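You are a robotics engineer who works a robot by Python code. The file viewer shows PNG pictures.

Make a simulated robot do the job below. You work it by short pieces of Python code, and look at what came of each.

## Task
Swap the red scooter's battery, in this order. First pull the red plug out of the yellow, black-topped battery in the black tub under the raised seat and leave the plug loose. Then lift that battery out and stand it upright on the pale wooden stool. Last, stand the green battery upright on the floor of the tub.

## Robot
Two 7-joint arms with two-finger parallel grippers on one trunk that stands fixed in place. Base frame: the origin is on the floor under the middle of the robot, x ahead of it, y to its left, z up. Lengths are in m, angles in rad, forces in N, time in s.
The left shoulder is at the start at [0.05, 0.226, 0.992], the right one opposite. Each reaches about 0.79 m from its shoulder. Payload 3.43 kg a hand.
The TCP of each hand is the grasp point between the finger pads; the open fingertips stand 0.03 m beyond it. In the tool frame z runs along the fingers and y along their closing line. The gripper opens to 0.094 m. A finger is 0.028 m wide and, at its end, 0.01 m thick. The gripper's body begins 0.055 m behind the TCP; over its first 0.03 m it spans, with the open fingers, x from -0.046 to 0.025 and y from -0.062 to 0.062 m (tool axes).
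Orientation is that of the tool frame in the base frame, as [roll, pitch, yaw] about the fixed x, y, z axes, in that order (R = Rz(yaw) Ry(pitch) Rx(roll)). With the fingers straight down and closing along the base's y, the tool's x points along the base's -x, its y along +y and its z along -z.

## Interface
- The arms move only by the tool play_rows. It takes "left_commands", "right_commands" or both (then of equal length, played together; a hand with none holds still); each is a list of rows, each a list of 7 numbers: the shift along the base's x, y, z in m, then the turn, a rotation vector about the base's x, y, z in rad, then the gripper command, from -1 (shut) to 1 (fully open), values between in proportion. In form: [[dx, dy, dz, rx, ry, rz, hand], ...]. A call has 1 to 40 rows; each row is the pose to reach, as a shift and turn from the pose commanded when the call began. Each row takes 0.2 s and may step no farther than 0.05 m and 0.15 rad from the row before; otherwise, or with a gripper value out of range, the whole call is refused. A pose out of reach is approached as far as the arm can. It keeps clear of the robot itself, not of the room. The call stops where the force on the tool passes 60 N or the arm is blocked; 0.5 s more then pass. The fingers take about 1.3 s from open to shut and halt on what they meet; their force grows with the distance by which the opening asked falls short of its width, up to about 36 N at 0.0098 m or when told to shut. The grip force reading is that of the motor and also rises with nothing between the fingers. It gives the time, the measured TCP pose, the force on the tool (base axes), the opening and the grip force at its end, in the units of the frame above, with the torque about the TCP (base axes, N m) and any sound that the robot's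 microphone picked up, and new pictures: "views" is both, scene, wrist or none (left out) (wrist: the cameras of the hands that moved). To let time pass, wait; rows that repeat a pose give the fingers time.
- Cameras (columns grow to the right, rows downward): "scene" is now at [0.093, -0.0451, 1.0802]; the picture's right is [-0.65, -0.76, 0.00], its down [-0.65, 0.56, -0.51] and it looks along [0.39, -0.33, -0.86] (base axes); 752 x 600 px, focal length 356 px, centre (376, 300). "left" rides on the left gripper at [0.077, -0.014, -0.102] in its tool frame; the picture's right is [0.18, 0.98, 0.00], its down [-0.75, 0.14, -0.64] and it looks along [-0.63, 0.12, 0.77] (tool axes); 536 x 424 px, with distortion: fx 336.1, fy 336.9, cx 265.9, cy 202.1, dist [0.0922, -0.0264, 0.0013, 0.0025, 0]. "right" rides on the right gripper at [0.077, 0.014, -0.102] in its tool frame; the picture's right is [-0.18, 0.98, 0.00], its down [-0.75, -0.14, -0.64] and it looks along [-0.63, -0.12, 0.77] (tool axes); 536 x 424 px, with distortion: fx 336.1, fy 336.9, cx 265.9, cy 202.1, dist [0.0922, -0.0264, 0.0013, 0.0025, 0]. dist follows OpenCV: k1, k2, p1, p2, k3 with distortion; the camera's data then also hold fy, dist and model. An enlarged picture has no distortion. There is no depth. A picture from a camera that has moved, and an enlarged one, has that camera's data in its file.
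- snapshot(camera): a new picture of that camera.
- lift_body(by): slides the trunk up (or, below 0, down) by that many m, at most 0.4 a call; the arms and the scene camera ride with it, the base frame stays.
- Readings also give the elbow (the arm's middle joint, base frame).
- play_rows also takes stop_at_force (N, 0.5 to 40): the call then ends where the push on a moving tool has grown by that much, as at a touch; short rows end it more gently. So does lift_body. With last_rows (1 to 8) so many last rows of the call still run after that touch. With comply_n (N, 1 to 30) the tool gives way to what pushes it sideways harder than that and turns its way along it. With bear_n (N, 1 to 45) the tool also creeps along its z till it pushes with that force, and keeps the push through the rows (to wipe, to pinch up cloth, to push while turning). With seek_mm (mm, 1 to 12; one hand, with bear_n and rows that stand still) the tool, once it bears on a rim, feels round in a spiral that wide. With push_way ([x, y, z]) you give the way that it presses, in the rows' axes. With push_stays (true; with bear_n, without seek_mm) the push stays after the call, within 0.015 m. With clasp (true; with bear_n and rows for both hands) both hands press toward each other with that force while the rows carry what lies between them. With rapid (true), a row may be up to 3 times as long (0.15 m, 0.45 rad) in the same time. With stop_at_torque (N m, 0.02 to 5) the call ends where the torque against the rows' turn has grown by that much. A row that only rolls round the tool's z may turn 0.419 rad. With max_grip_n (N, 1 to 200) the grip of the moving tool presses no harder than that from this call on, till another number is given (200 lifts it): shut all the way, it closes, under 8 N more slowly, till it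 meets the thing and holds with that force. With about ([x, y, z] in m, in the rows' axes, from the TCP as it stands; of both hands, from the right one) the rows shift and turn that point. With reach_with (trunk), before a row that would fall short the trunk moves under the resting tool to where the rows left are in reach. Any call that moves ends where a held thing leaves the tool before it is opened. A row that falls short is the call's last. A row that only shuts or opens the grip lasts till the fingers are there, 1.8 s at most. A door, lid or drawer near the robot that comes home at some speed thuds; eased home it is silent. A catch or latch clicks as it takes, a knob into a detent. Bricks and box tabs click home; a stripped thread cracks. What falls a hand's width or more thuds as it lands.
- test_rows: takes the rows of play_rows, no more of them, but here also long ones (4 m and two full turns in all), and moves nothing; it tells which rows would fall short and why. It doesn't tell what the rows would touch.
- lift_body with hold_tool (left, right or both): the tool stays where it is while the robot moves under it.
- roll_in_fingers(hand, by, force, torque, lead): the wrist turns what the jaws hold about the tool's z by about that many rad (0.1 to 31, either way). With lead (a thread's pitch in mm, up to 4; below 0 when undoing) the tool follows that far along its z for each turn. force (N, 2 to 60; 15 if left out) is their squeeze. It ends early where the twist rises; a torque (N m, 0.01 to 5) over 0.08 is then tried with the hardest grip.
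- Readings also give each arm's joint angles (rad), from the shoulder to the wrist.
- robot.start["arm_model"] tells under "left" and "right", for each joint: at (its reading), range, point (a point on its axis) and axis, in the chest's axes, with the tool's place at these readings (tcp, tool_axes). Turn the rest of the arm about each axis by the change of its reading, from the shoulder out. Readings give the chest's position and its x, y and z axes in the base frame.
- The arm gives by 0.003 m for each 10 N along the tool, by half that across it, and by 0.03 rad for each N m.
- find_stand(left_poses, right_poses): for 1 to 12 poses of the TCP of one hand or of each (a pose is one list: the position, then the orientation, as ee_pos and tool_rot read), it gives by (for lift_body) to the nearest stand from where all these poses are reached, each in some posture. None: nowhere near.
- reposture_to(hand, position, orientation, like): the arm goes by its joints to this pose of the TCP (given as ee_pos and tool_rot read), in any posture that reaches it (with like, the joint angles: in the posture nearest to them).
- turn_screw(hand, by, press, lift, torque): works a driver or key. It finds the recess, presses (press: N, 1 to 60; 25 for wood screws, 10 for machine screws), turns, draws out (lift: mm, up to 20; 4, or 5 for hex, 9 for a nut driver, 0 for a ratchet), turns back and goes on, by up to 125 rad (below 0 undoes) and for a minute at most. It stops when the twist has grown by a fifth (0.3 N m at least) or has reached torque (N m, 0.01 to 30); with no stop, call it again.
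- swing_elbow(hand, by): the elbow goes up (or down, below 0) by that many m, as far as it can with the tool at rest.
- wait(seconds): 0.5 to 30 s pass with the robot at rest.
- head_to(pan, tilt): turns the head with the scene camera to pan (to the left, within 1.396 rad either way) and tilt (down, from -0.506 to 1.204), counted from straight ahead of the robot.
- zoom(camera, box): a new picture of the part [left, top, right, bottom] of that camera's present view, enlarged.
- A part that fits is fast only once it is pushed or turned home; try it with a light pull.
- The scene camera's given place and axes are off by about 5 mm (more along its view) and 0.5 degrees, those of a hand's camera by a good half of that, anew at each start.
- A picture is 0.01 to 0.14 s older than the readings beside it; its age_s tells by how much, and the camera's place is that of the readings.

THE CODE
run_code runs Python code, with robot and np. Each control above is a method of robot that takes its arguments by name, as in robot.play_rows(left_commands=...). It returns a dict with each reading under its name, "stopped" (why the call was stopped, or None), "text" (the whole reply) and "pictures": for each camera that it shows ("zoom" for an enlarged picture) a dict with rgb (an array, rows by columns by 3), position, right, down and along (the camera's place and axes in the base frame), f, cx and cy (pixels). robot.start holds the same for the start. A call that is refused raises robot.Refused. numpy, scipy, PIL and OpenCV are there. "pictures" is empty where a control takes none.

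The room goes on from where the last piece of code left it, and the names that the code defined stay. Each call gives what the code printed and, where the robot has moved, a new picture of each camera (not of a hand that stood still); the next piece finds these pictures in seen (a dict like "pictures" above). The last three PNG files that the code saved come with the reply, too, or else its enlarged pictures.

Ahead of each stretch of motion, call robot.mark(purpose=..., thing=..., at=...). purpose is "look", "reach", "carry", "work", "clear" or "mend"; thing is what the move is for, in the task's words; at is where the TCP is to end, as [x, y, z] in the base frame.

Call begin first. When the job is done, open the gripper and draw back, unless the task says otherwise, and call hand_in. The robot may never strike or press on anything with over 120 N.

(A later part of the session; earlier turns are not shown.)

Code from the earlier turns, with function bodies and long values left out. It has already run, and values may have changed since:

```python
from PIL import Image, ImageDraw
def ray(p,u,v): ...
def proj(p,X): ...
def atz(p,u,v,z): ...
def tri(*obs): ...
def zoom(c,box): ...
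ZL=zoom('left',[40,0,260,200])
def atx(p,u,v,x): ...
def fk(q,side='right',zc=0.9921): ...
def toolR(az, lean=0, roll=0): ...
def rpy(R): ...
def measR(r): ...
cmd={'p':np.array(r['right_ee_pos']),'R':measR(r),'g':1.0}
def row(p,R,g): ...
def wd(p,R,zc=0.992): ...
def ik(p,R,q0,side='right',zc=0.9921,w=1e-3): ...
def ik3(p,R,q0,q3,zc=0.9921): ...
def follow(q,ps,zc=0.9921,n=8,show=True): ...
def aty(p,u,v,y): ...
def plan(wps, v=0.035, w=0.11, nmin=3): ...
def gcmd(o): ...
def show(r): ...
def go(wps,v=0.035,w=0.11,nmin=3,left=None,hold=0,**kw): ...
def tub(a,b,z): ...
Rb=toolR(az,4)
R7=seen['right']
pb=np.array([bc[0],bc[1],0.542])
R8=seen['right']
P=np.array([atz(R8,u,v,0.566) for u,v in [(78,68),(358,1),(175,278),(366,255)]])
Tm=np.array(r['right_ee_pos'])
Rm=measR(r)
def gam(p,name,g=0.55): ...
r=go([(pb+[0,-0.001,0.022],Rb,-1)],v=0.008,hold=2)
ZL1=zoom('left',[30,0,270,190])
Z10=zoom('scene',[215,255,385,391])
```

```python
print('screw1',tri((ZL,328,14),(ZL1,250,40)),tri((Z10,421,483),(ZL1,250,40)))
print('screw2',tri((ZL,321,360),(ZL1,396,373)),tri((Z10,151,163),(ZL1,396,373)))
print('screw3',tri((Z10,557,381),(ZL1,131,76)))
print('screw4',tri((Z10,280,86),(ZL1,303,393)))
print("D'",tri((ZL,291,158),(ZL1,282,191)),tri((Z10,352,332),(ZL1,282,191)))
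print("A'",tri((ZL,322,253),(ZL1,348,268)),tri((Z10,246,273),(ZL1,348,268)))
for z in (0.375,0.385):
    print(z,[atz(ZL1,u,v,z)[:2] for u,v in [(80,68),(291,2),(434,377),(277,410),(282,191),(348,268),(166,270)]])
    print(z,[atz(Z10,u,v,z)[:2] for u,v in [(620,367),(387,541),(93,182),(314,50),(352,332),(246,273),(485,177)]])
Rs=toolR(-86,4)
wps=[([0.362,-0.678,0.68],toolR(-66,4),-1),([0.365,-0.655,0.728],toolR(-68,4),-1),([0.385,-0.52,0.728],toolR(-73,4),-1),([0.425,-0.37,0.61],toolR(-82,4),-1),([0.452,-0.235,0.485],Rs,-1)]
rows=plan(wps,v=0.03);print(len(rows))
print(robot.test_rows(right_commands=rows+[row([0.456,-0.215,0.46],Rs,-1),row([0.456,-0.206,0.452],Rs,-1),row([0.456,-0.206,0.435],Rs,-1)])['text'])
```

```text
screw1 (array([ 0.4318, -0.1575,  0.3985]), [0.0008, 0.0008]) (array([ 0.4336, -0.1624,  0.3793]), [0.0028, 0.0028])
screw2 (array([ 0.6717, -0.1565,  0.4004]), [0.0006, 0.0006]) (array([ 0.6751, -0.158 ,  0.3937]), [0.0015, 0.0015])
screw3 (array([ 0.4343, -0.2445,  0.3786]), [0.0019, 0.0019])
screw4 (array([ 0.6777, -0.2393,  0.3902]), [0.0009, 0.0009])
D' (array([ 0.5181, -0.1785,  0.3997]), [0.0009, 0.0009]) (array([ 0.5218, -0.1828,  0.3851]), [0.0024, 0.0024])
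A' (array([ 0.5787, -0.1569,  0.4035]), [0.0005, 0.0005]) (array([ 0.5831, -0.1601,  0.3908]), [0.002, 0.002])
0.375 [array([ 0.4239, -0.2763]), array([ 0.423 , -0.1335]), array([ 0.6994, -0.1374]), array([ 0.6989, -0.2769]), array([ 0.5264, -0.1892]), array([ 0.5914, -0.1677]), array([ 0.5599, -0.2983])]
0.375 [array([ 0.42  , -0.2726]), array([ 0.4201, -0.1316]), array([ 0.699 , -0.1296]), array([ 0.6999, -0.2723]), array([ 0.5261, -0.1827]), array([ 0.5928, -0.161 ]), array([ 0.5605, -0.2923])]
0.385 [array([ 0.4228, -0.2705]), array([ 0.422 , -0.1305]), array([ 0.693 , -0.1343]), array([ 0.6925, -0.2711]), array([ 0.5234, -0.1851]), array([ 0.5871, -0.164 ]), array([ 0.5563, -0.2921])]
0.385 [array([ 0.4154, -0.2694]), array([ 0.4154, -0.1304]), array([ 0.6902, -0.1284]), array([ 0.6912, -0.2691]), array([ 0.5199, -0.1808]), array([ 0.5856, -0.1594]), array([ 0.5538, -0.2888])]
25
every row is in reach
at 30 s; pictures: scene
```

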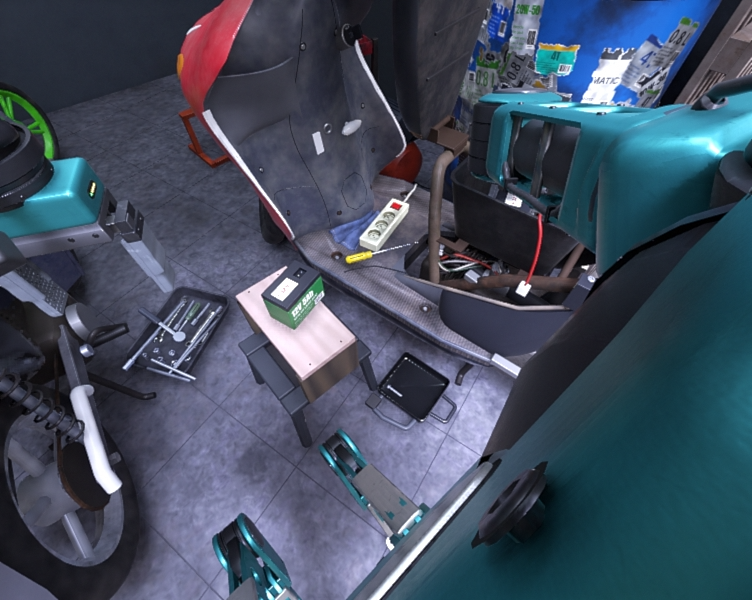

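```python
Rs=toolR(-88,4)
wps=[([0.362,-0.678,0.68],toolR(-66,4),-1),([0.365,-0.655,0.728],toolR(-68,4),-1),([0.385,-0.52,0.728],toolR(-73,4),-1),([0.425,-0.37,0.62],toolR(-82,4),-1),([0.452,-0.235,0.498],Rs,-1)]
t=robot.test_rows(right_commands=plan(wps,v=0.03))['text'];print(t)
robot.mark(purpose='carry',thing='yellow battery',at=[0.458,-0.205,0.452])
if 'every row' in t:
    r=go(wps,v=0.03)
    ZL2=zoom('left',[0,0,240,190])
```

```text
every row is in reach
25 rows
stopped: None
  clock 35.8
  right_ee_pos [0.4531, -0.2362, 0.4981]
  right_contact_force [-1.1, -0.1, -15.1]
  right_wrist_torque [0.08, 0.03, -0.01]
  right_opening 0.0745
  right_grasp_force 36.4
  right_joint angles [1.494, -0.408, 2.56, 1.347, 1.255, 0.517, 0.764]
  right_elbow [0.3318, -0.1165, 0.9335]
  chest position [0.0005, 0.0002, 0.9725]
  rot err deg [ 0.1542  0.2106 -0.1923] pos err [ 0.0011 -0.0012  0.0001]
  > right joints allow a turn about the tool's z of: [2.269, -3.665]
at 36 s; pictures: scene, right, 128_zoom.png
```

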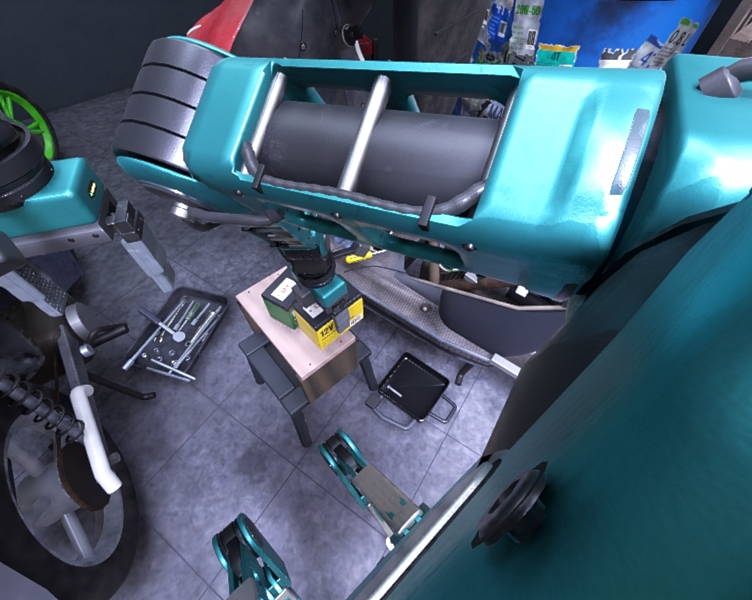

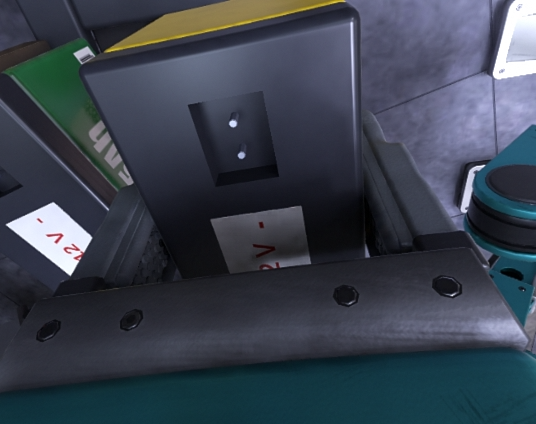

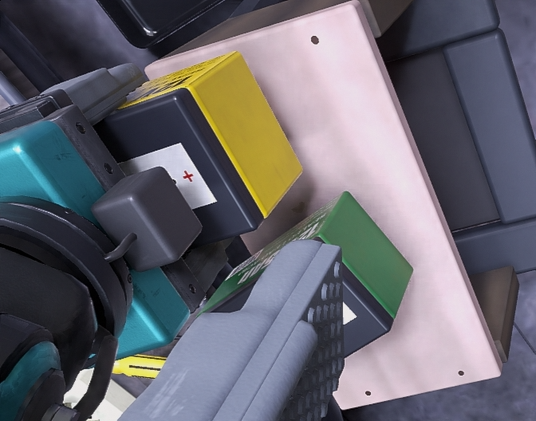

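```python
R9=seen['right']
print('label',tri((R9,54,202),(Z10,368,127)),tri((R9,6,224),(Z10,316,101)))
print("C'",tri((R9,84,38),(Z10,485,177)),tri((R9,84,38),(ZL1,166,270)))
print("C lid bottom",tri((R9,4,72),(Z10,469,94)))
Tm=np.array(r['right_ee_pos'])
for dz in (0.062,0.066): print('yellow bottom in left cam',atz(ZL2,239,50,Tm[2]-dz)-Tm,atz(ZL2,303,171,Tm[2]-dz)-Tm)
for z in (0.47,0.475,0.48):
    print(z,atz(R9,54,202,z),atz(R9,6,224,z),np.linalg.norm(atz(R9,54,202,z)-atz(R9,6,224,z)))
for y,z in [(-0.215,0.475),(-0.207,0.465),(-0.203,0.46),(-0.2,0.455)]:
    print(y,z,robot.test_rows(right_commands=[row([0.457,y,z],Rs,-1)])['text'])
```

```text
label (array([ 0.5493, -0.2311,  0.4804]), [0.0007, 0.0007]) (array([ 0.5795, -0.2214,  0.4789]), [0.0013, 0.0013])
C' (array([ 0.5442, -0.2834,  0.4003]), [0.0006, 0.0006]) (array([ 0.549 , -0.2832,  0.3976]), [0.0025, 0.0025])
C lid bottom (array([ 0.5441, -0.2839,  0.4689]), [0.0004, 0.0004])
yellow bottom in left cam [-0.033   0.0493 -0.062 ] [ 0.0353  0.0513 -0.062 ]
yellow bottom in left cam [-0.0325  0.0474 -0.066 ] [ 0.0364  0.0495 -0.066 ]
0.47 [ 0.5575 -0.225   0.47  ] [ 0.5875 -0.2157  0.47  ] 0.031420063550617605
0.475 [ 0.5531 -0.228   0.475 ] [ 0.582  -0.2191  0.475 ] 0.030254630926336464
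0.48 [ 0.5487 -0.2311  0.48  ] [ 0.5765 -0.2225  0.48  ] 0.029089198302055426
-0.215 0.475 every row is in reach
-0.207 0.465 every row is in reach
-0.203 0.46 every row is in reach
-0.2 0.455 every row is in reach
at 36 s; pictures: scene
```

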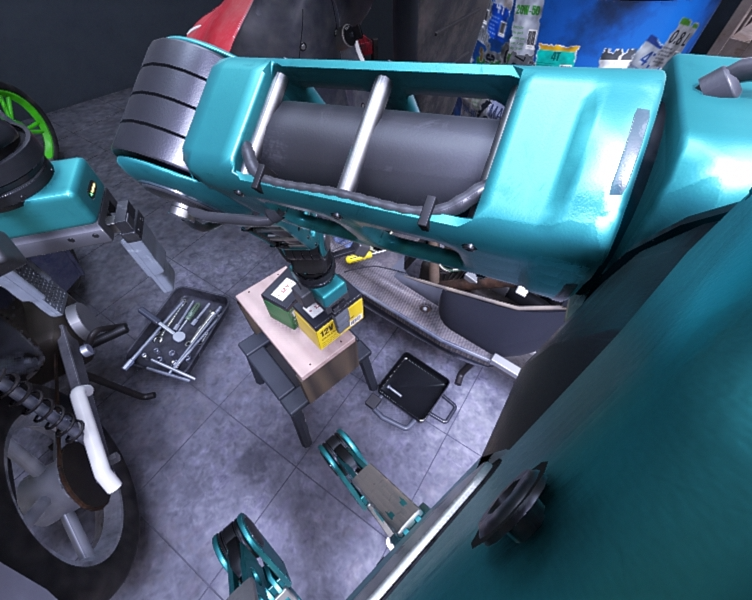

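```python
robot.mark(purpose='carry',thing='yellow battery',at=[0.4545,-0.1995,0.456])
wps=[([0.454,-0.214,0.478],Rs,-1),([0.4545,-0.2005,0.467],Rs,-1)]
t=robot.test_rows(right_commands=plan(wps,v=0.015))['text'];print(t)
if 'every row' in t:
    r=go(wps,v=0.015)
    if r['stopped'] is None and r['right_contact_force'][2]<-11:
        r=go([([0.4545,-0.1995,0.449],Rs,-1)],v=0.0025,stop_at_force=7)
    ZL2=zoom('left',[0,0,240,190]);Z11=zoom('scene',[215,255,385,391])
```

```text
right hand would fall short: row 3, 4, 5, 6 (row 3: joint 2, 3 at its end (1 is at the shoulder); short by 0.012 m and 0.0 rad; another posture of the arm reaches the last pose; with reach_with the robot looks for a place from which the rows are in reach)
at 36 s; pictures: scene
```

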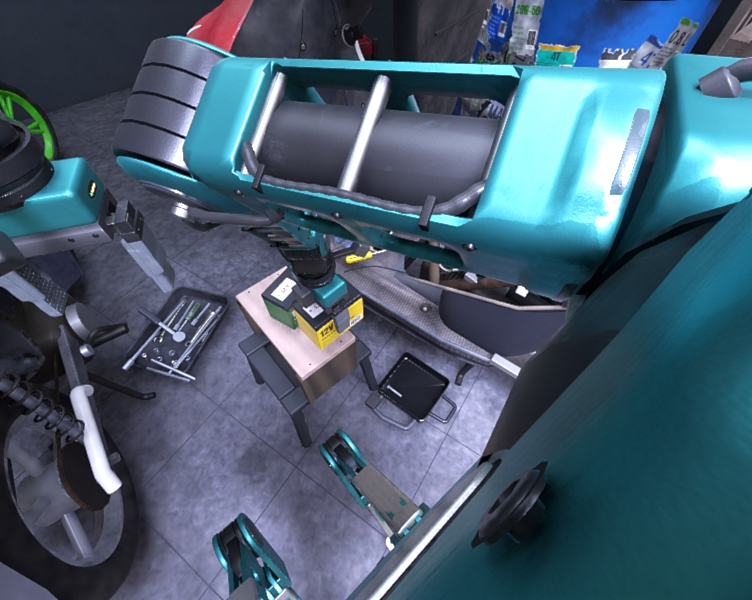

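```python
qn=np.array(r['right_joint angles'])
for zc in (0.9725,0.985,0.995,1.005):
    out=[]
    for y,z in [(-0.215,0.465),(-0.21,0.46),(-0.205,0.46),(-0.2,0.46)]:
        q,e=ik(np.array([0.456,y,z]),Rs,qn,zc=zc);out.append(round(e,4))
    print(zc,out,[round(wd([0.562,-0.22,0.462],toolR(-72,10,ro),zc),4) for ro in (0,3,6)])
for y in (-0.216,-0.212,-0.208,-0.204,-0.2):
    wps=[([0.455,y-0.010,0.474],Rs,-1),([0.456,y,0.461],Rs,-1)]
    print(y,robot.test_rows(right_commands=plan(wps,v=0.015))['text'][:140])
```

```text
0.9725 [np.float64(0.0001), np.float64(0.0009), np.float64(0.0036), np.float64(0.0064)] [np.float64(0.5982), np.float64(0.5903), np.float64(0.5828)]
0.985 [np.float64(0.0), np.float64(0.0), np.float64(0.0), np.float64(0.0008)] [np.float64(0.605), np.float64(0.5973), np.float64(0.5899)]
0.995 [np.float64(0.0), np.float64(0.0), np.float64(0.0), np.float64(0.0)] [np.float64(0.6106), np.float64(0.6029), np.float64(0.5957)]
1.005 [np.float64(0.0), np.float64(0.0), np.float64(0.0), np.float64(0.0)] [np.float64(0.6163), np.float64(0.6087), np.float64(0.6015)]
-0.216 every row is in reach
-0.212 every row is in reach
-0.208 every row is in reach
-0.204 right hand would fall short: row 4, 5, 6 (row 4: joint 2, 3 at its end (1 is at the shoulder); short by 0.012 m and 0.0 rad; another posture
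-0.2 right hand would fall short: row 2, 3, 4, 5, 6 (row 2: joint 2, 3 at its end (1 is at the shoulder); short by 0.009 m and 0.0 rad; another p
at 36 s; pictures: scene
```

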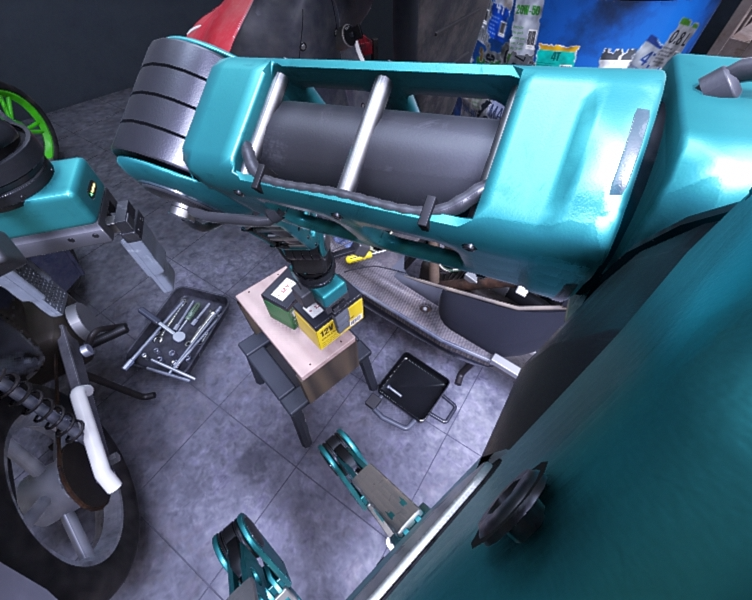

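```python
robot.mark(purpose='carry',thing='yellow battery',at=[0.4545,-0.2005,0.456])
r=robot.lift_body(by=0.02,hold_tool='right');show(r)
cmd.update(p=np.array(r['right_ee_pos']),R=measR(r))
wps=[([0.454,-0.214,0.479],Rs,-1),([0.4545,-0.2015,0.467],Rs,-1)]
t=robot.test_rows(right_commands=plan(wps,v=0.015))['text'];print(t)
if 'every row' in t:
    r=go(wps,v=0.015)
    if r['stopped'] is None and r['right_contact_force'][2]<-11:
        r=go([([0.4545,-0.2005,0.449],Rs,-1)],v=0.0025,stop_at_force=7)
    ZL2=zoom('left',[0,0,240,190]);Z11=zoom('scene',[215,255,385,391])
```

```text
stopped: None
  clock 36.9
  right_ee_pos [0.453, -0.2353, 0.4987]
  right_contact_force [0.2, 0.1, -15.3]
  right_wrist_torque [0.05, 0.03, 0.01]
  right_opening 0.0745
  right_grasp_force 35.7
  right_joint angles [1.429, -0.389, 2.546, 1.272, 1.236, 0.506, 0.801]
  right_elbow [0.3297, -0.1205, 0.9332]
  chest position [0.0009, 0.0003, 0.993]
  rot err deg [ 0.1542  0.2106 -0.1923] pos err [ 0.001  -0.0003  0.0007]
every row is in reach
6 rows
stopped: None
  clock 38.4
  right_ee_pos [0.4541, -0.2017, 0.4674]
  right_contact_force [0.3, 0.4, -15.4]
  right_wrist_torque [0.05, 0.01, 0.01]
  right_opening 0.0745
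  right_grasp_force 35.8
  right_joint angles [1.333, -0.408, 2.557, 1.134, 1.101, 0.468, 1.004]
  right_elbow [0.3207, -0.1165, 0.9137]
  chest position [0.0009, 0.0004, 0.9934]
  rot err deg [-0.0077 -0.0913 -0.2291] pos err [-0.0004 -0.0002  0.0004]
  > right joints allow a turn about the tool's z of: [1.92, -4.014]
10 rows
stopped: stopped in row 9 (right hand): the force on the tool changed by as much as was asked; the commanded pose now lies on the row's line, as far along as the tool got
  clock 40.8
  right_ee_pos [0.4532, -0.2026, 0.4561]
  right_contact_force [-0.2, 0.2, -14.7]
  right_wrist_torque [0.06, 0.0, 0.01]
  right_opening 0.0745
  right_grasp_force 36.2
  right_joint angles [1.288, -0.4, 2.532, 1.08, 1.094, 0.473, 1.031]
  right_elbow [0.3186, -0.1188, 0.8993]
  chest position [0.0009, 0.0004, 0.9933]
  rot err deg [0. 0. 0.] pos err [0. 0. 0.]
  > right joints allow a turn about the tool's z of: [1.92, -4.014]
  > stopped in row 9 (right hand): the force on the tool changed by as much as was asked; the commanded pose now lies on the row's line, as far along as the tool got
at 41 s; pictures: scene, right, left, 147_zoom.png, 148_zoom.png
```

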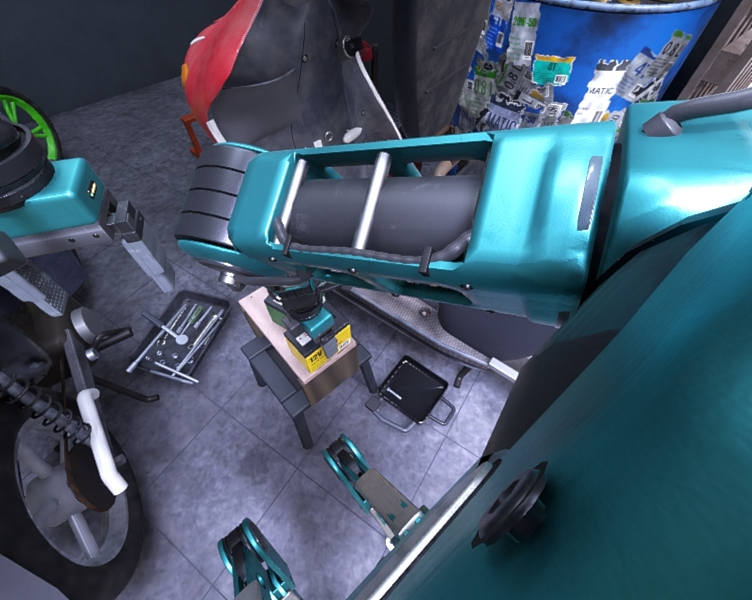

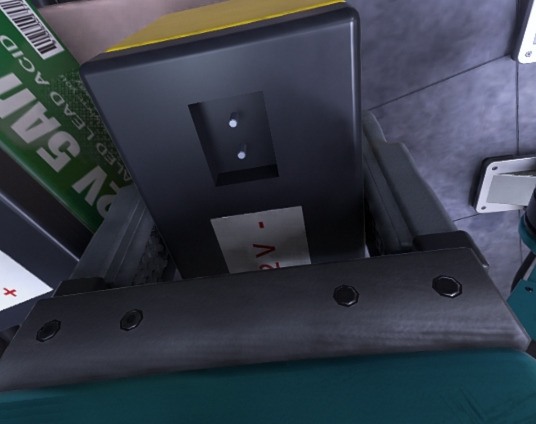

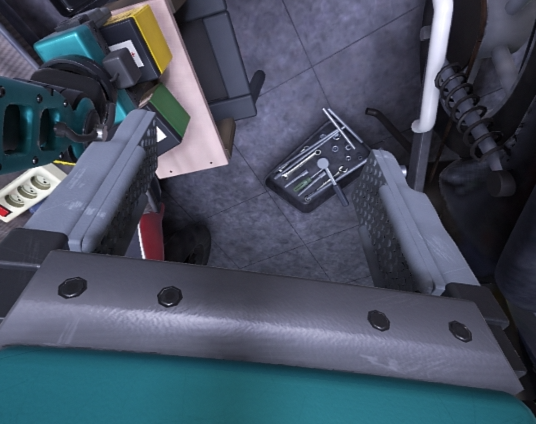

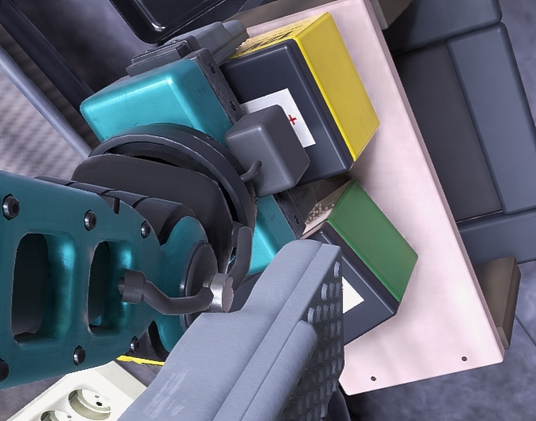

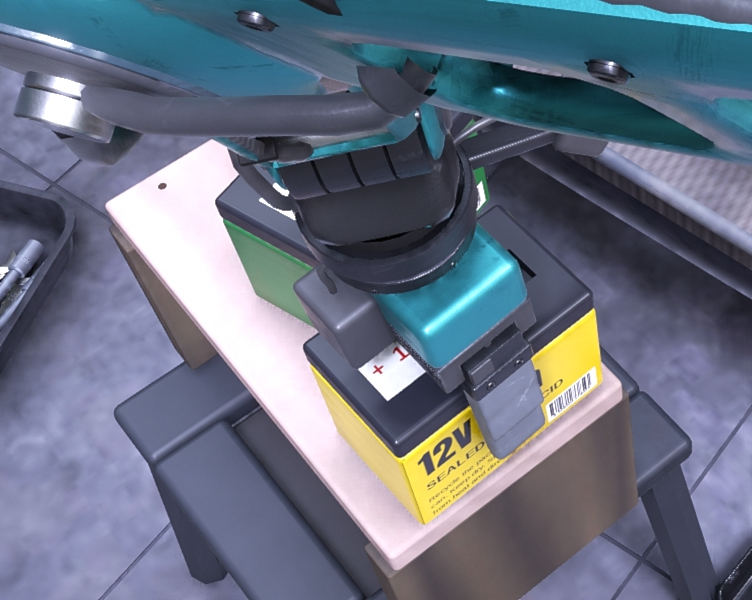

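```python
cmd.update(p=np.array([0.4545,-0.2009,0.4561]),R=Rs)
p=np.array([0.4545,-0.2009,0.4535])
r=robot.play_rows(right_commands=[row(p,Rs,-1)]*2);cmd['p']=p;show(r)
if r['right_contact_force'][2]>-10:
    robot.mark(purpose='clear',thing='yellow battery',at=[0.456,-0.236,0.522])
    r=robot.play_rows(right_commands=[row(p,Rs,gcmd(0.084))]);cmd['g']=gcmd(0.084);show(r)
Rg=toolR(-72,8,2)
wps=[([0.4555,-0.229,0.512],toolR(-88,1),gcmd(0.084)),([0.49,-0.229,0.53],toolR(-83,2,1),gcmd(0.09)),([0.561,-0.218,0.528],Rg,1)]
print(robot.test_rows(right_commands=plan(wps,v=0.02))['text'])
q=np.array(r['right_joint angles']);follow(q,[(a,b) for a,b,c in wps],zc=0.993)
ZL2=zoom('left',[0,0,240,190])
```

```text
stopped: None
  clock 41.2
  right_ee_pos [0.4537, -0.2025, 0.456]
  right_contact_force [-0.7, -0.6, -7.7]
  right_wrist_torque [0.1, 0.24, 0.04]
  right_opening 0.0745
  right_grasp_force 35.7
  right_joint angles [1.281, -0.4, 2.525, 1.07, 1.089, 0.483, 1.042]
  right_elbow [0.3171, -0.1169, 0.8969]
  chest position [0.0004, 0.0005, 0.9935]
  rot err deg [ 0.0989  0.1516 -0.1884] pos err [-0.0008 -0.0016  0.0025]
  > right joints allow a turn about the tool's z of: [1.92, -4.014]
stopped: None
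  clock 43.2
  right_ee_pos [0.4527, -0.2007, 0.4532]
  right_contact_force [-0.7, -1.0, -0.1]
  right_wrist_torque [0.0, -0.02, 0.0]
  right_opening 0.0833
  right_grasp_force 0.0
  right_joint angles [1.279, -0.403, 2.527, 1.073, 1.093, 0.466, 1.031]
  right_elbow [0.3176, -0.1158, 0.8928]
  chest position [-0.0002, -0.0009, 0.9948]
  rot err deg [-0.2235 -0.4426  0.3114] pos err [-0.0018  0.0002 -0.0003]
  > right joints allow a turn about the tool's z of: [1.92, -4.014]
every row is in reach
    [ 0.456 -0.229  0.512] [ 1.47 -0.39  2.57  1.31  1.29  0.54  0.73] 0.0 elbow [ 0.333 -0.121  0.949]
    [ 0.49  -0.229  0.53 ] [ 1.47 -0.39  2.5   1.21  1.21  0.61  0.77] 0.0 elbow [ 0.333 -0.121  0.95 ]
    [ 0.561 -0.218  0.528] [ 1.3  -0.35  2.27  0.77  0.99  0.74  1.01] 0.0 elbow [ 0.327 -0.136  0.903]
at 43 s; pictures: scene, right, 153_zoom.png
```

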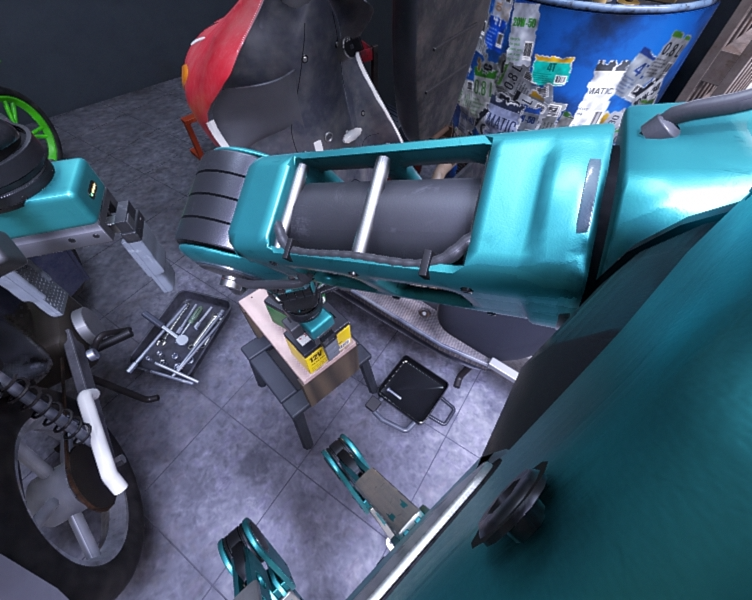

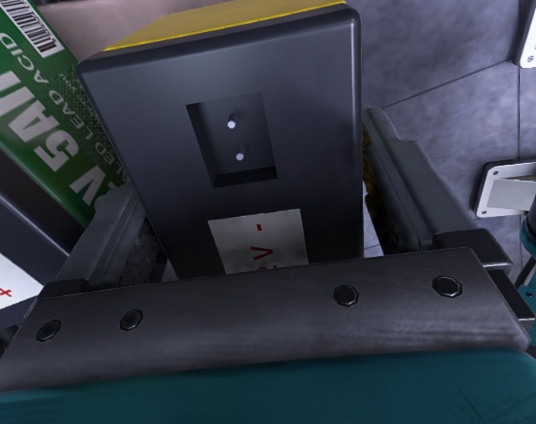

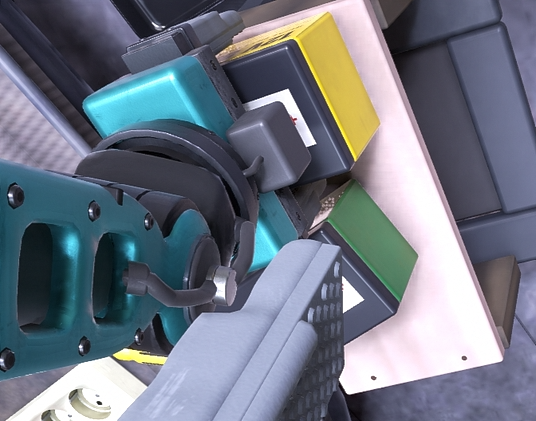

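```python
wps=[([0.4555,-0.234,0.522],toolR(-88,1),gcmd(0.084)),([0.495,-0.232,0.54],toolR(-83,2,1),gcmd(0.09)),([0.561,-0.218,0.54],Rg,1)]
t=robot.test_rows(right_commands=plan(wps,v=0.022))['text'];print(t)
robot.mark(purpose='reach',thing='green battery',at=[0.563,-0.219,0.464])
if 'every row' in t:
    r=go(wps,v=0.022)
    if r['stopped'] is None:
        z0=r['chest position'][2]
        r=robot.lift_body(by=max(-0.02,r['trunk travel left (down, up)'][0]))
        cmd['p']=cmd['p']+[0,0,r['chest position'][2]-z0];show(r);print(r['trunk travel left (down, up)'])
        ZR10=zoom('right',[110,0,410,238])
```

```text
every row is in reach
11 rows
stopped: None
  clock 45.9
  right_ee_pos [0.5587, -0.2179, 0.5388]
  right_contact_force [-0.1, 0.3, -1.7]
  right_wrist_torque [-0.01, 0.02, 0.0]
  right_opening 0.0938
  right_grasp_force 0.2
  right_joint angles [1.333, -0.379, 2.265, 0.833, 1.03, 0.737, 0.969]
  right_elbow [0.3274, -0.1316, 0.9136]
  chest position [-0.0002, -0.0008, 0.995]
  rot err deg [-0.2028 -0.2045  0.1073] pos err [-0.0023  0.0001 -0.0012]
  > right joints allow a turn about the tool's z of: [2.094, -4.014]
stopped: None
  clock 46.9
  right_ee_pos [0.56, -0.2185, 0.5189]
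  right_contact_force [-0.5, 0.4, -0.8]
  right_wrist_torque [-0.03, 0.02, 0.0]
  right_opening 0.0938
  right_grasp_force 0.1
  right_joint angles [1.34, -0.377, 2.278, 0.838, 1.018, 0.731, 0.97]
  right_elbow [0.3285, -0.1263, 0.8937]
  chest position [0.0001, 0.0004, 0.9736]
  rot err deg [-0.2201 -0.1504  0.0419] pos err [-0.001  -0.0005  0.0003]
[-0.001, 0.266]
at 47 s; pictures: scene, right, left, 158_zoom.png
```

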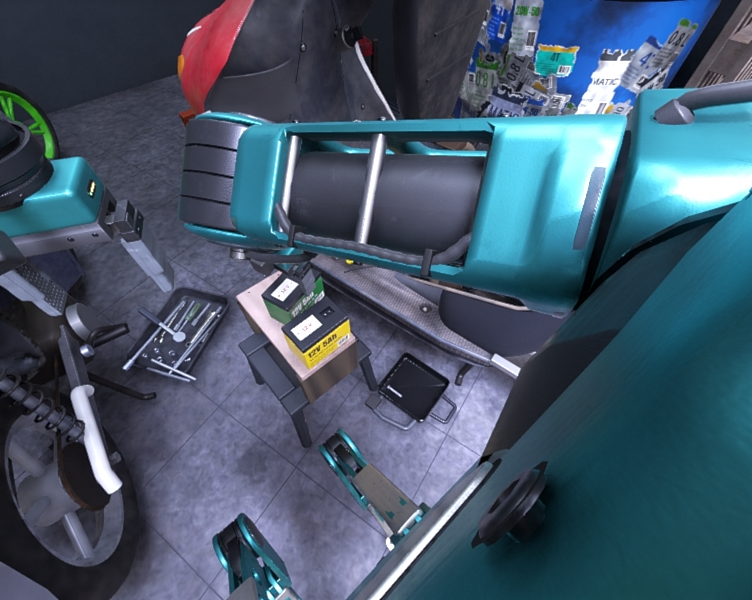

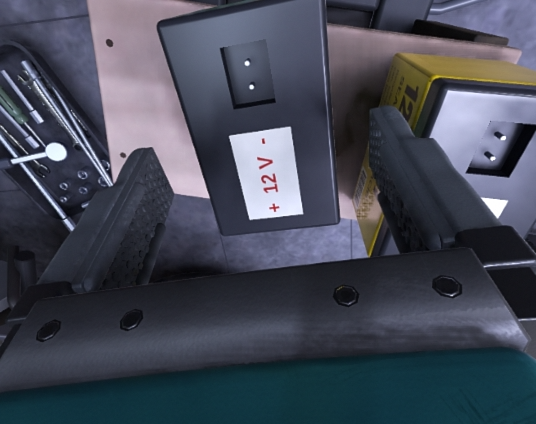

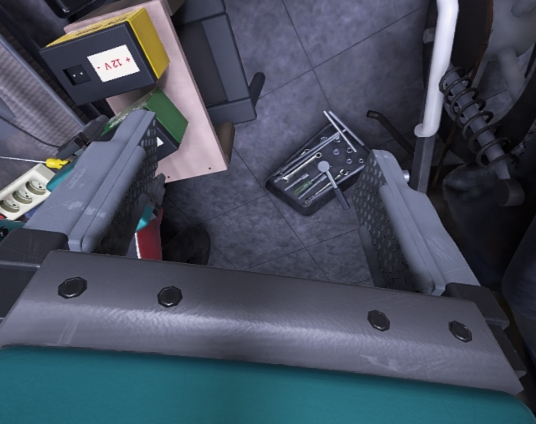

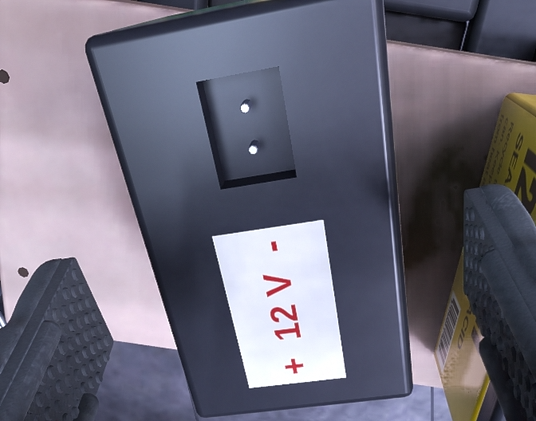

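```python
print(tri((R9,54,202),(ZR10,323,220)),tri((R9,6,224),(ZR10,212,236)))
for z in (0.473,0.476):
    P=np.array([atz(ZR10,u,v,z) for u,v in [(84,39),(413,396),(198,418)]]);gc=(P[0]+P[1])/2;azg=np.degrees(np.arctan2(*(P[0]-P[2])[[1,0]]));print(gc,np.linalg.norm(P[0]-P[2]),np.linalg.norm(P[1]-P[2]),azg)
ug=np.array([np.cos(np.radians(azg)),np.sin(np.radians(azg)),0]);ng=np.array([-ug[1],ug[0],0])
for zt in (0.460,0.465):
  for le in (8,11):
    for ro in (0,1.5,3):
        p=gc-0.002*ug-0.002*ng;p[2]=zt;R=toolR(azg,le,ro)
        print(zt,le,ro,round(wd(p,R,0.9736),4),robot.test_rows(right_commands=plan([(p,R,1)],v=0.015))['text'][:110])
```

```text
(array([ 0.5508, -0.229 ,  0.4776]), [0.0005, 0.0005]) (array([ 0.5792, -0.2202,  0.4776]), [0.0006, 0.0006])
[ 0.5631 -0.2183  0.473 ] 0.11303427893254571 0.07002490980333845 -72.75752792457077
[ 0.563  -0.2195  0.476 ] 0.11088397559204075 0.06869279357372515 -72.75752792457077
0.46 8 0 0.5997 every row is in reach
0.46 8 1.5 0.5958 every row is in reach
0.46 8 3 0.5919 every row is in reach
0.46 11 0 0.5988 every row is in reach
0.46 11 1.5 0.5948 every row is in reach
0.46 11 3 0.591 every row is in reach
0.465 8 0 0.597 every row is in reach
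0.465 8 1.5 0.593 every row is in reach
0.465 8 3 0.5891 every row is in reach
0.465 11 0 0.5961 every row is in reach
0.465 11 1.5 0.5921 every row is in reach
0.465 11 3 0.5882 every row is in reach
at 47 s; pictures: scene
```

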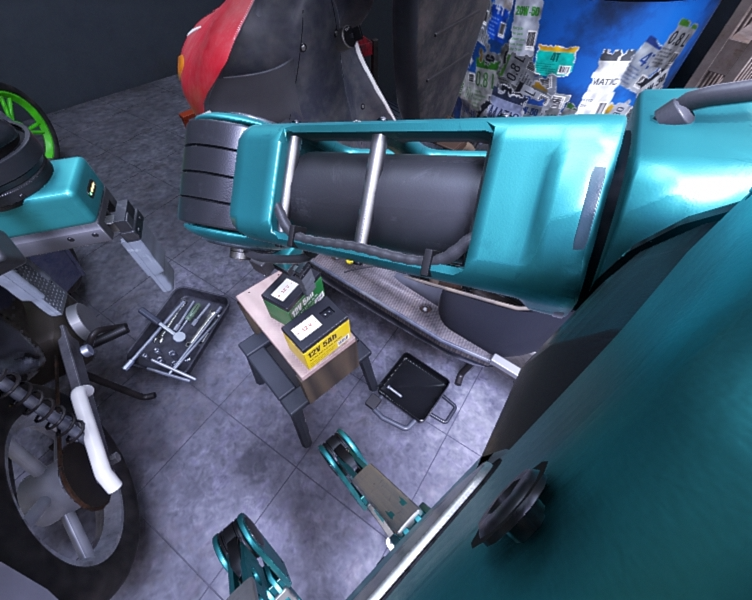

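```python
pgz=gc-0.002*ug-0.001*ng;pgz[2]=0.462;Rg=toolR(azg,8,2)
robot.mark(purpose='reach',thing='green battery',at=pgz.tolist())
rows=plan([(pgz,Rg,gcmd(0.09))],v=0.016)+[row(pgz,Rg,-1)]*2
r=robot.play_rows(right_commands=rows,views='wrist');cmd.update(p=pgz,R=Rg,g=-1);show(r)
R10=r['pictures']['right'];Image.fromarray(R10['rgb']).save('a.png');Tg=np.array(r['right_ee_pos']);RgM=measR(r)
if r['stopped'] is None and 0.068<r['right_opening']<0.078 and r['right_grasp_force']>30:
    robot.mark(purpose='carry',thing='green battery',at=[0.365,-0.675,0.548])
    r=go([(pgz+[0,-0.002,0.03],toolR(azg,8,0),-1)],v=0.008,hold=1)
```

```text
stopped: None
  clock 49.5
  right_ee_pos [0.5599, -0.2181, 0.4614]
  right_contact_force [2.3, 1.2, 0.0]
  right_wrist_torque [-0.02, 0.05, -0.01]
  right_opening 0.0751
  right_grasp_force 36.2
  right_joint angles [1.112, -0.234, 2.162, 0.438, 0.946, 0.782, 1.199]
  right_elbow [0.3153, -0.1711, 0.8326]
  chest position [0.0003, 0.0004, 0.9737]
  rot err deg [-0.298  -0.29    0.3002] pos err [-0.0016 -0.0002 -0.0006]
  > right joints allow a turn about the tool's z of: [1.745, -4.189]
7 rows
stopped: None
  clock 51.7
  right_ee_pos [0.5604, -0.2211, 0.4904]
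  right_contact_force [0.9, 0.1, -15.7]
  right_wrist_torque [0.11, 0.03, 0.04]
  right_opening 0.0751
  right_grasp_force 36.2
  right_joint angles [1.216, -0.3, 2.194, 0.611, 0.976, 0.813, 1.105]
  right_elbow [0.3196, -0.1519, 0.8618]
  chest position [0.0007, 0.0001, 0.9741]
  rot err deg [0.0242 0.0428 0.2164] pos err [-0.0011 -0.0012 -0.0016]
  > right joints allow a turn about the tool's z of: [1.92, -4.189]
at 52 s; pictures: scene, right, a.png
```

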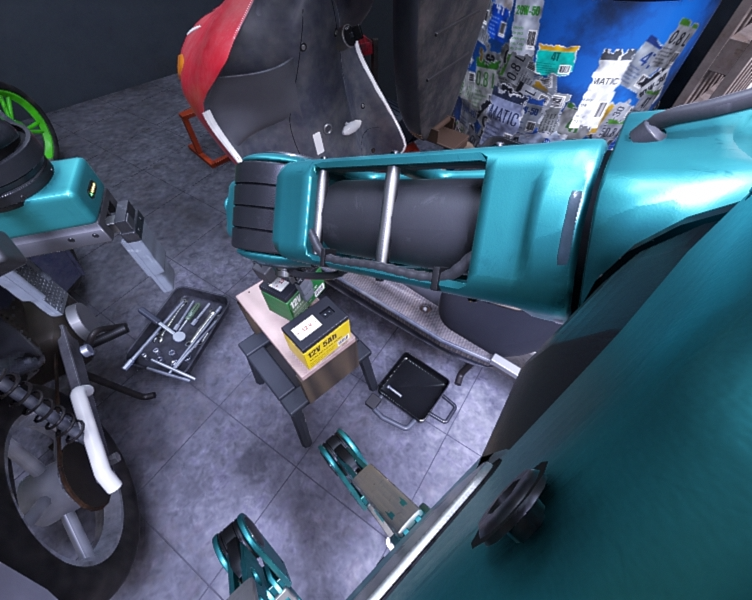

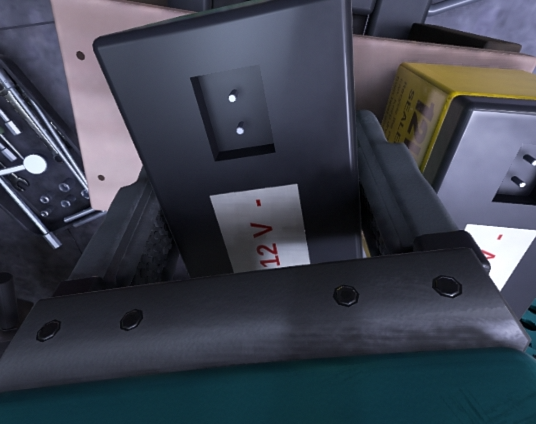

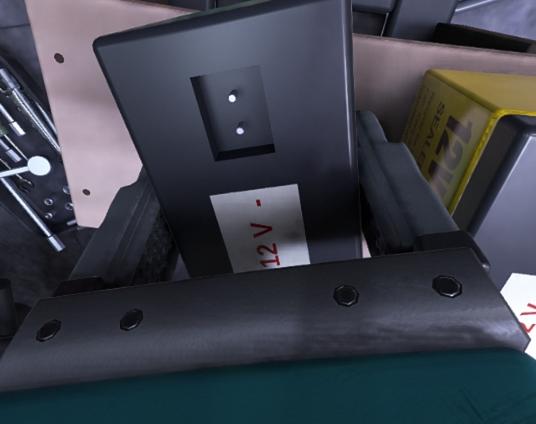

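```python
Rt=toolR(-72,8)
wps=[([0.555,-0.245,0.58],toolR(azg,8),-1),([0.475,-0.38,0.70],Rt,-1),([0.395,-0.52,0.736],Rt,-1),(tub(0.213,-0.722,0.732),Rt,-1),(tub(0.211,-0.731,0.69),Rt,-1),(tub(0.211,-0.731,0.60),Rt,-1)]
t=robot.test_rows(right_commands=plan(wps,v=0.03)+[row(tub(0.211,-0.731,0.542),Rt,-1)])['text'];print(t)
robot.mark(purpose='carry',thing='green battery',at=tub(0.211,-0.731,0.546).tolist())
if 'every row' in t:
    r=go(wps,v=0.03)
    gam(robot.snapshot(camera='right')['pictures']['right'],'a.png')
```

```text
every row is in reach
27 rows
stopped: None
  clock 57.7
  right_ee_pos [0.3644, -0.6685, 0.6003]
  right_contact_force [-1.3, -0.3, -15.0]
  right_wrist_torque [0.09, 0.03, -0.01]
  right_opening 0.0751
  right_grasp_force 35.8
  right_joint angles [1.517, 0.56, 2.3, 0.965, 1.203, 0.84, -0.187]
  right_elbow [0.2963, -0.3982, 0.9499]
  chest position [0.0009, -0.0007, 0.9725]
  rot err deg [-0.1028 -0.3077  0.2454] pos err [ 0.0006 -0.0006  0.0003]
  > right joints allow a turn about the tool's z of: [3.142, -2.967]
at 58 s; pictures: scene, right, a.png
```

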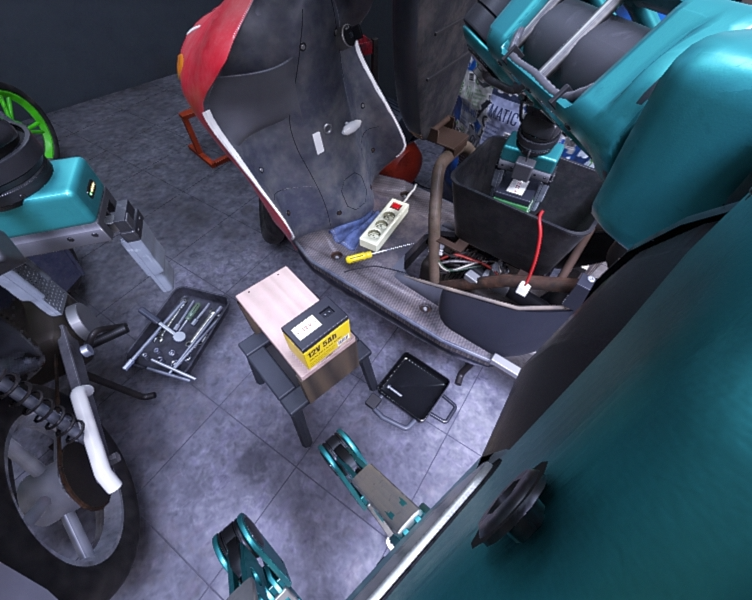

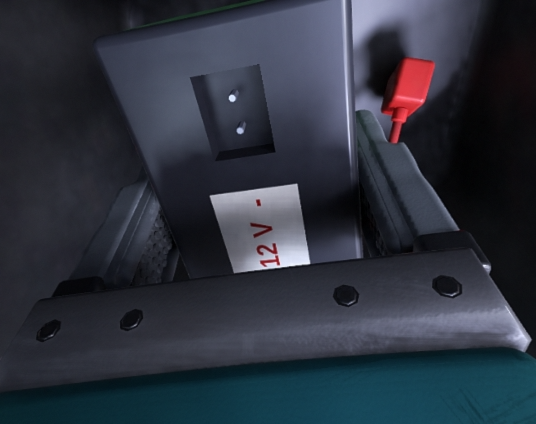

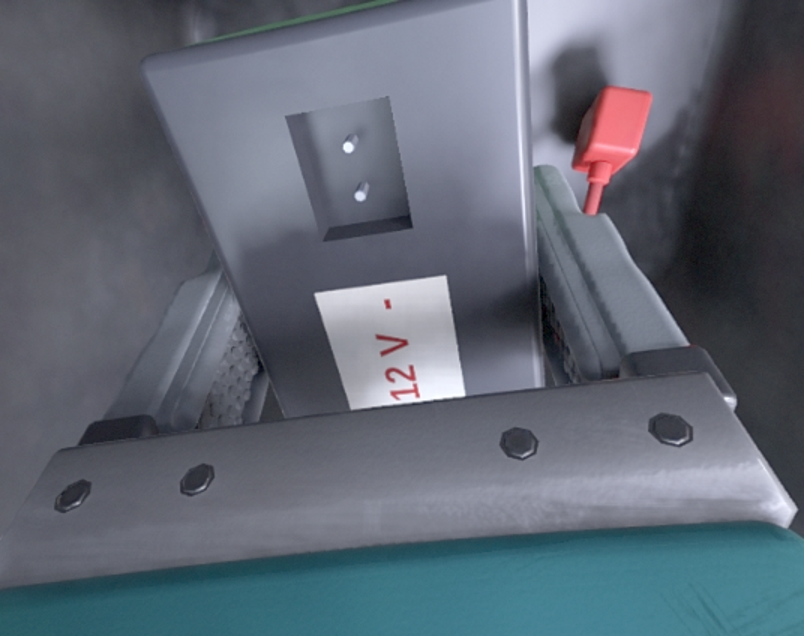

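```python
pf=tub(0.211,-0.731,0.5435)
robot.mark(purpose='carry',thing='green battery',at=pf.tolist())
rows=[row([pf[0],pf[1],z],Rt,-1) for z in (0.595,0.584,0.572,0.562,0.555,0.551,0.548,0.5455,0.5435,0.5435,0.5435)]
r=robot.play_rows(right_commands=rows);cmd['p']=pf;show(r)
```

```text
stopped: None
  clock 60.1
  right_ee_pos [0.3641, -0.668, 0.5486]
  right_contact_force [-0.9, -2.5, 2.3]
  right_wrist_torque [0.2, -0.46, 0.03]
  right_opening 0.0751
  right_grasp_force 36.0
  right_joint angles [1.26, 0.548, 2.238, 0.792, 1.456, 0.888, -0.157]
  right_elbow [0.2851, -0.3973, 0.8842]
  chest position [-0.0004, 0.0003, 0.9743]
  rot err deg [-0.1295 -1.151   0.2465] pos err [ 0.0003 -0.0001  0.0051]
  > right joints allow a turn about the tool's z of: [3.142, -2.967]
at 60 s; pictures: scene, right
```

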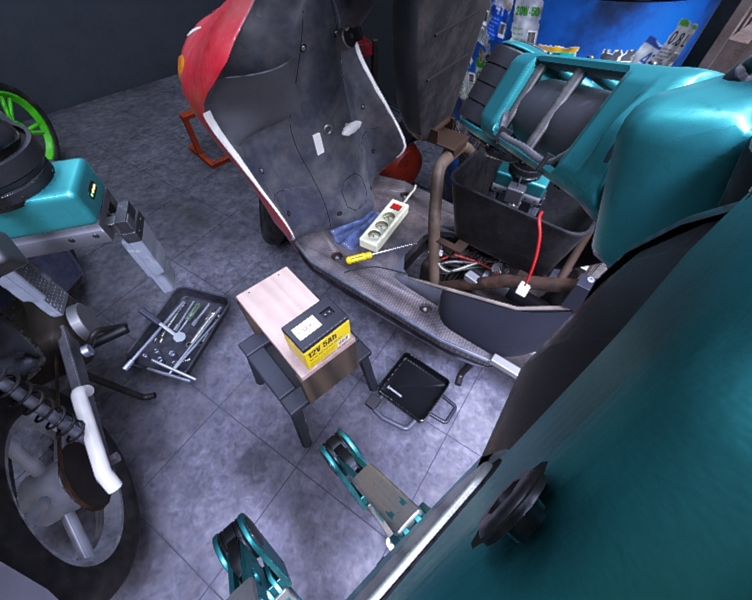

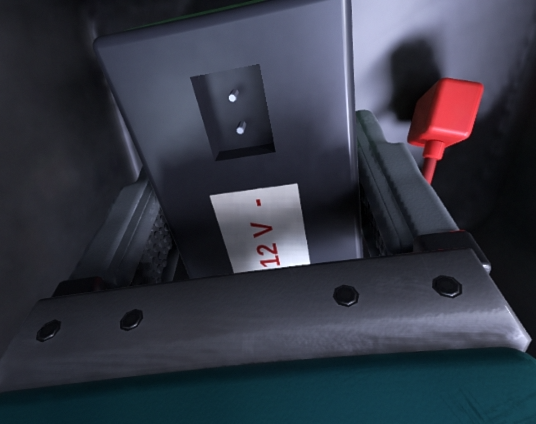

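```python
pe=np.array([0.355,-0.66,0.73])
robot.mark(purpose='clear',thing='green battery',at=pe.tolist())
p=pf+[0,0,0.002]
r=robot.play_rows(right_commands=[row(p,Rt,gcmd(0.09))]);cmd.update(p=p,g=gcmd(0.09));show(r)
if r['right_opening']>0.085:
    r=go([(pf+[0,0,0.075],Rt,gcmd(0.09)),(pe,Rt,1)],v=0.03)
    R11=robot.snapshot(camera='right')['pictures']['right']
    ZR11=zoom('right',[130,0,430,238]);Z12=zoom('scene',[440,120,640,310]);Z13=zoom('scene',[215,255,385,391])
```

```text
stopped: None
  clock 60.9
  right_ee_pos [0.3644, -0.669, 0.5465]
  right_contact_force [-0.1, 0.8, -0.4]
  right_wrist_torque [0.01, 0.03, 0.0]
  right_opening 0.0901
  right_grasp_force 0.1
  right_joint angles [1.244, 0.548, 2.234, 0.77, 1.445, 0.892, -0.131]
  right_elbow [0.2852, -0.3974, 0.8814]
  chest position [-0.0001, 0.0001, 0.9742]
  rot err deg [-0.1593 -0.5048  0.1555] pos err [ 0.0006 -0.0011  0.001 ]
  > right joints allow a turn about the tool's z of: [3.142, -2.967]
9 rows
stopped: None
  clock 63.2
  right_ee_pos [0.3554, -0.66, 0.7308]
  right_contact_force [-0.1, -0.5, -0.4]
  right_wrist_torque [-0.04, 0.04, -0.02]
  right_opening 0.0933
  right_grasp_force 0.1
  right_joint angles [1.74, 0.386, 1.934, 1.25, 1.326, 1.091, -0.323]
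  right_elbow [0.3238, -0.3582, 1.0146]
  chest position [-0.0002, 0.0002, 0.9742]
  rot err deg [-0.0677 -0.4155  0.2043] pos err [0.0004 0.     0.0008]
  > right joints allow a turn about the tool's z of: [3.316, -2.793]
at 63 s; pictures: scene, right, 185_zoom.png, 186_zoom.png, 187_zoom.png
```

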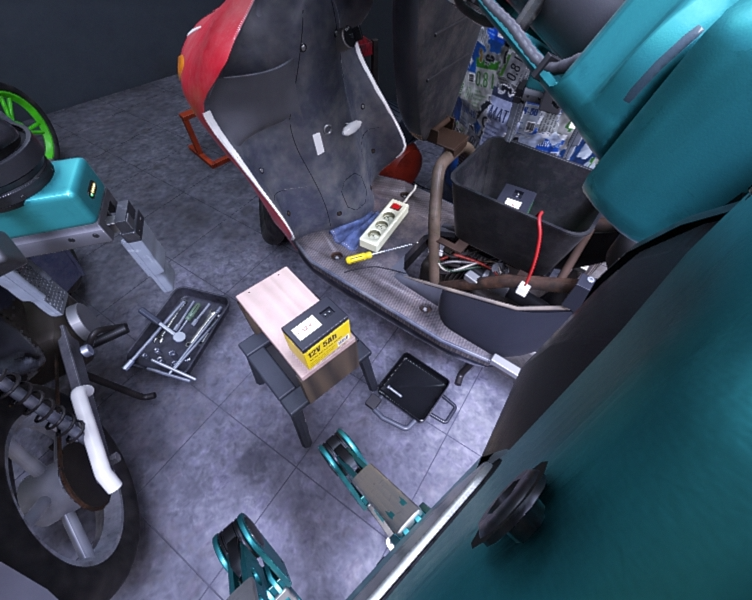

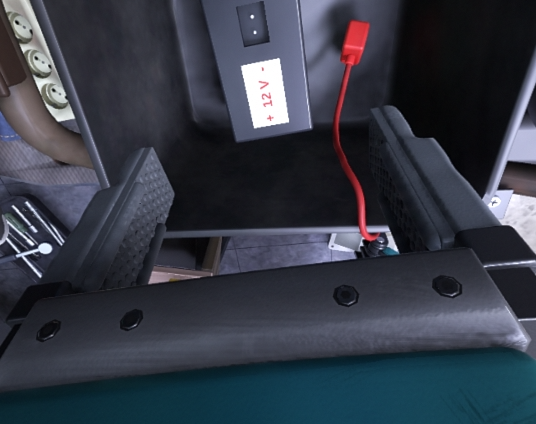

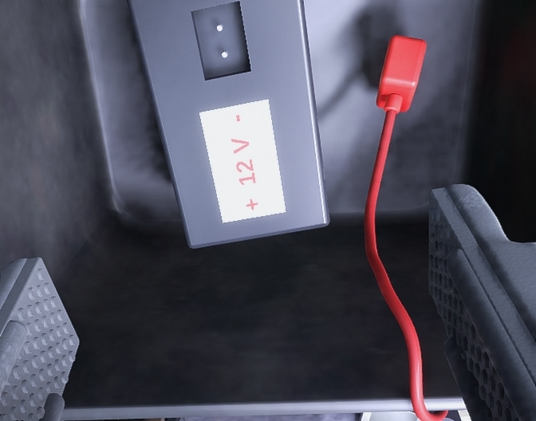

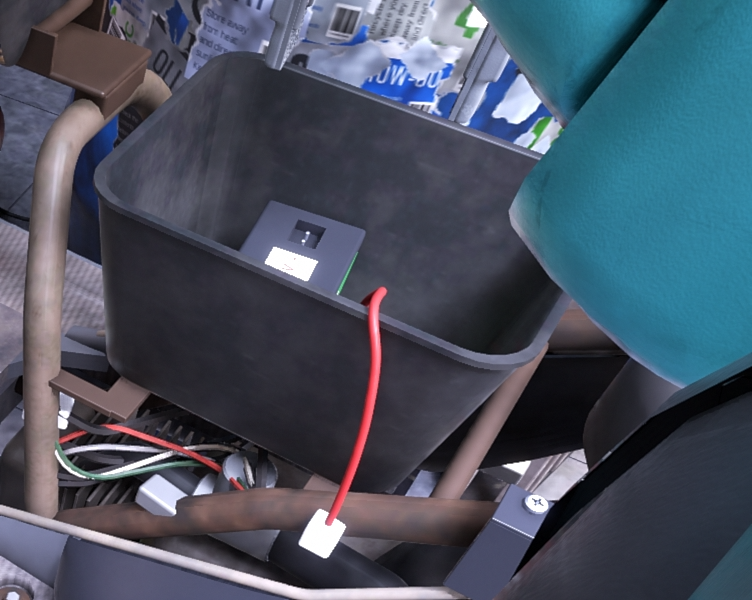

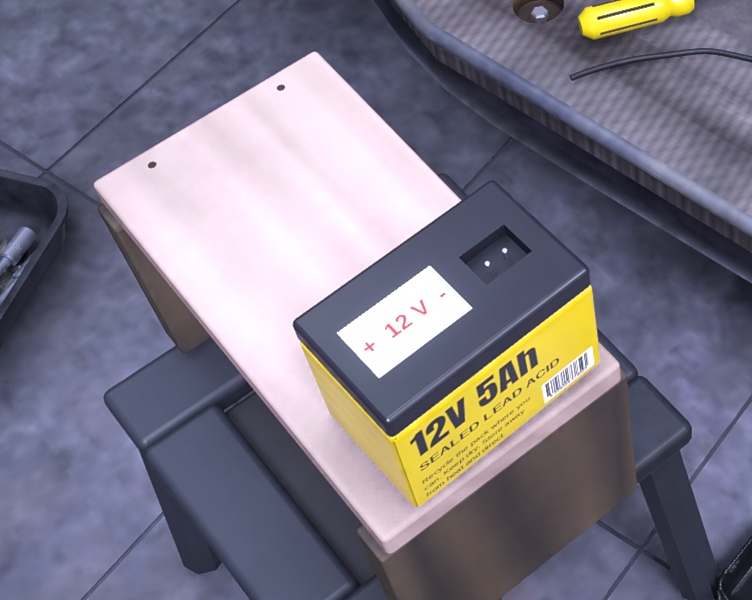

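Request:
hand_in()

```text
Handed in.
```

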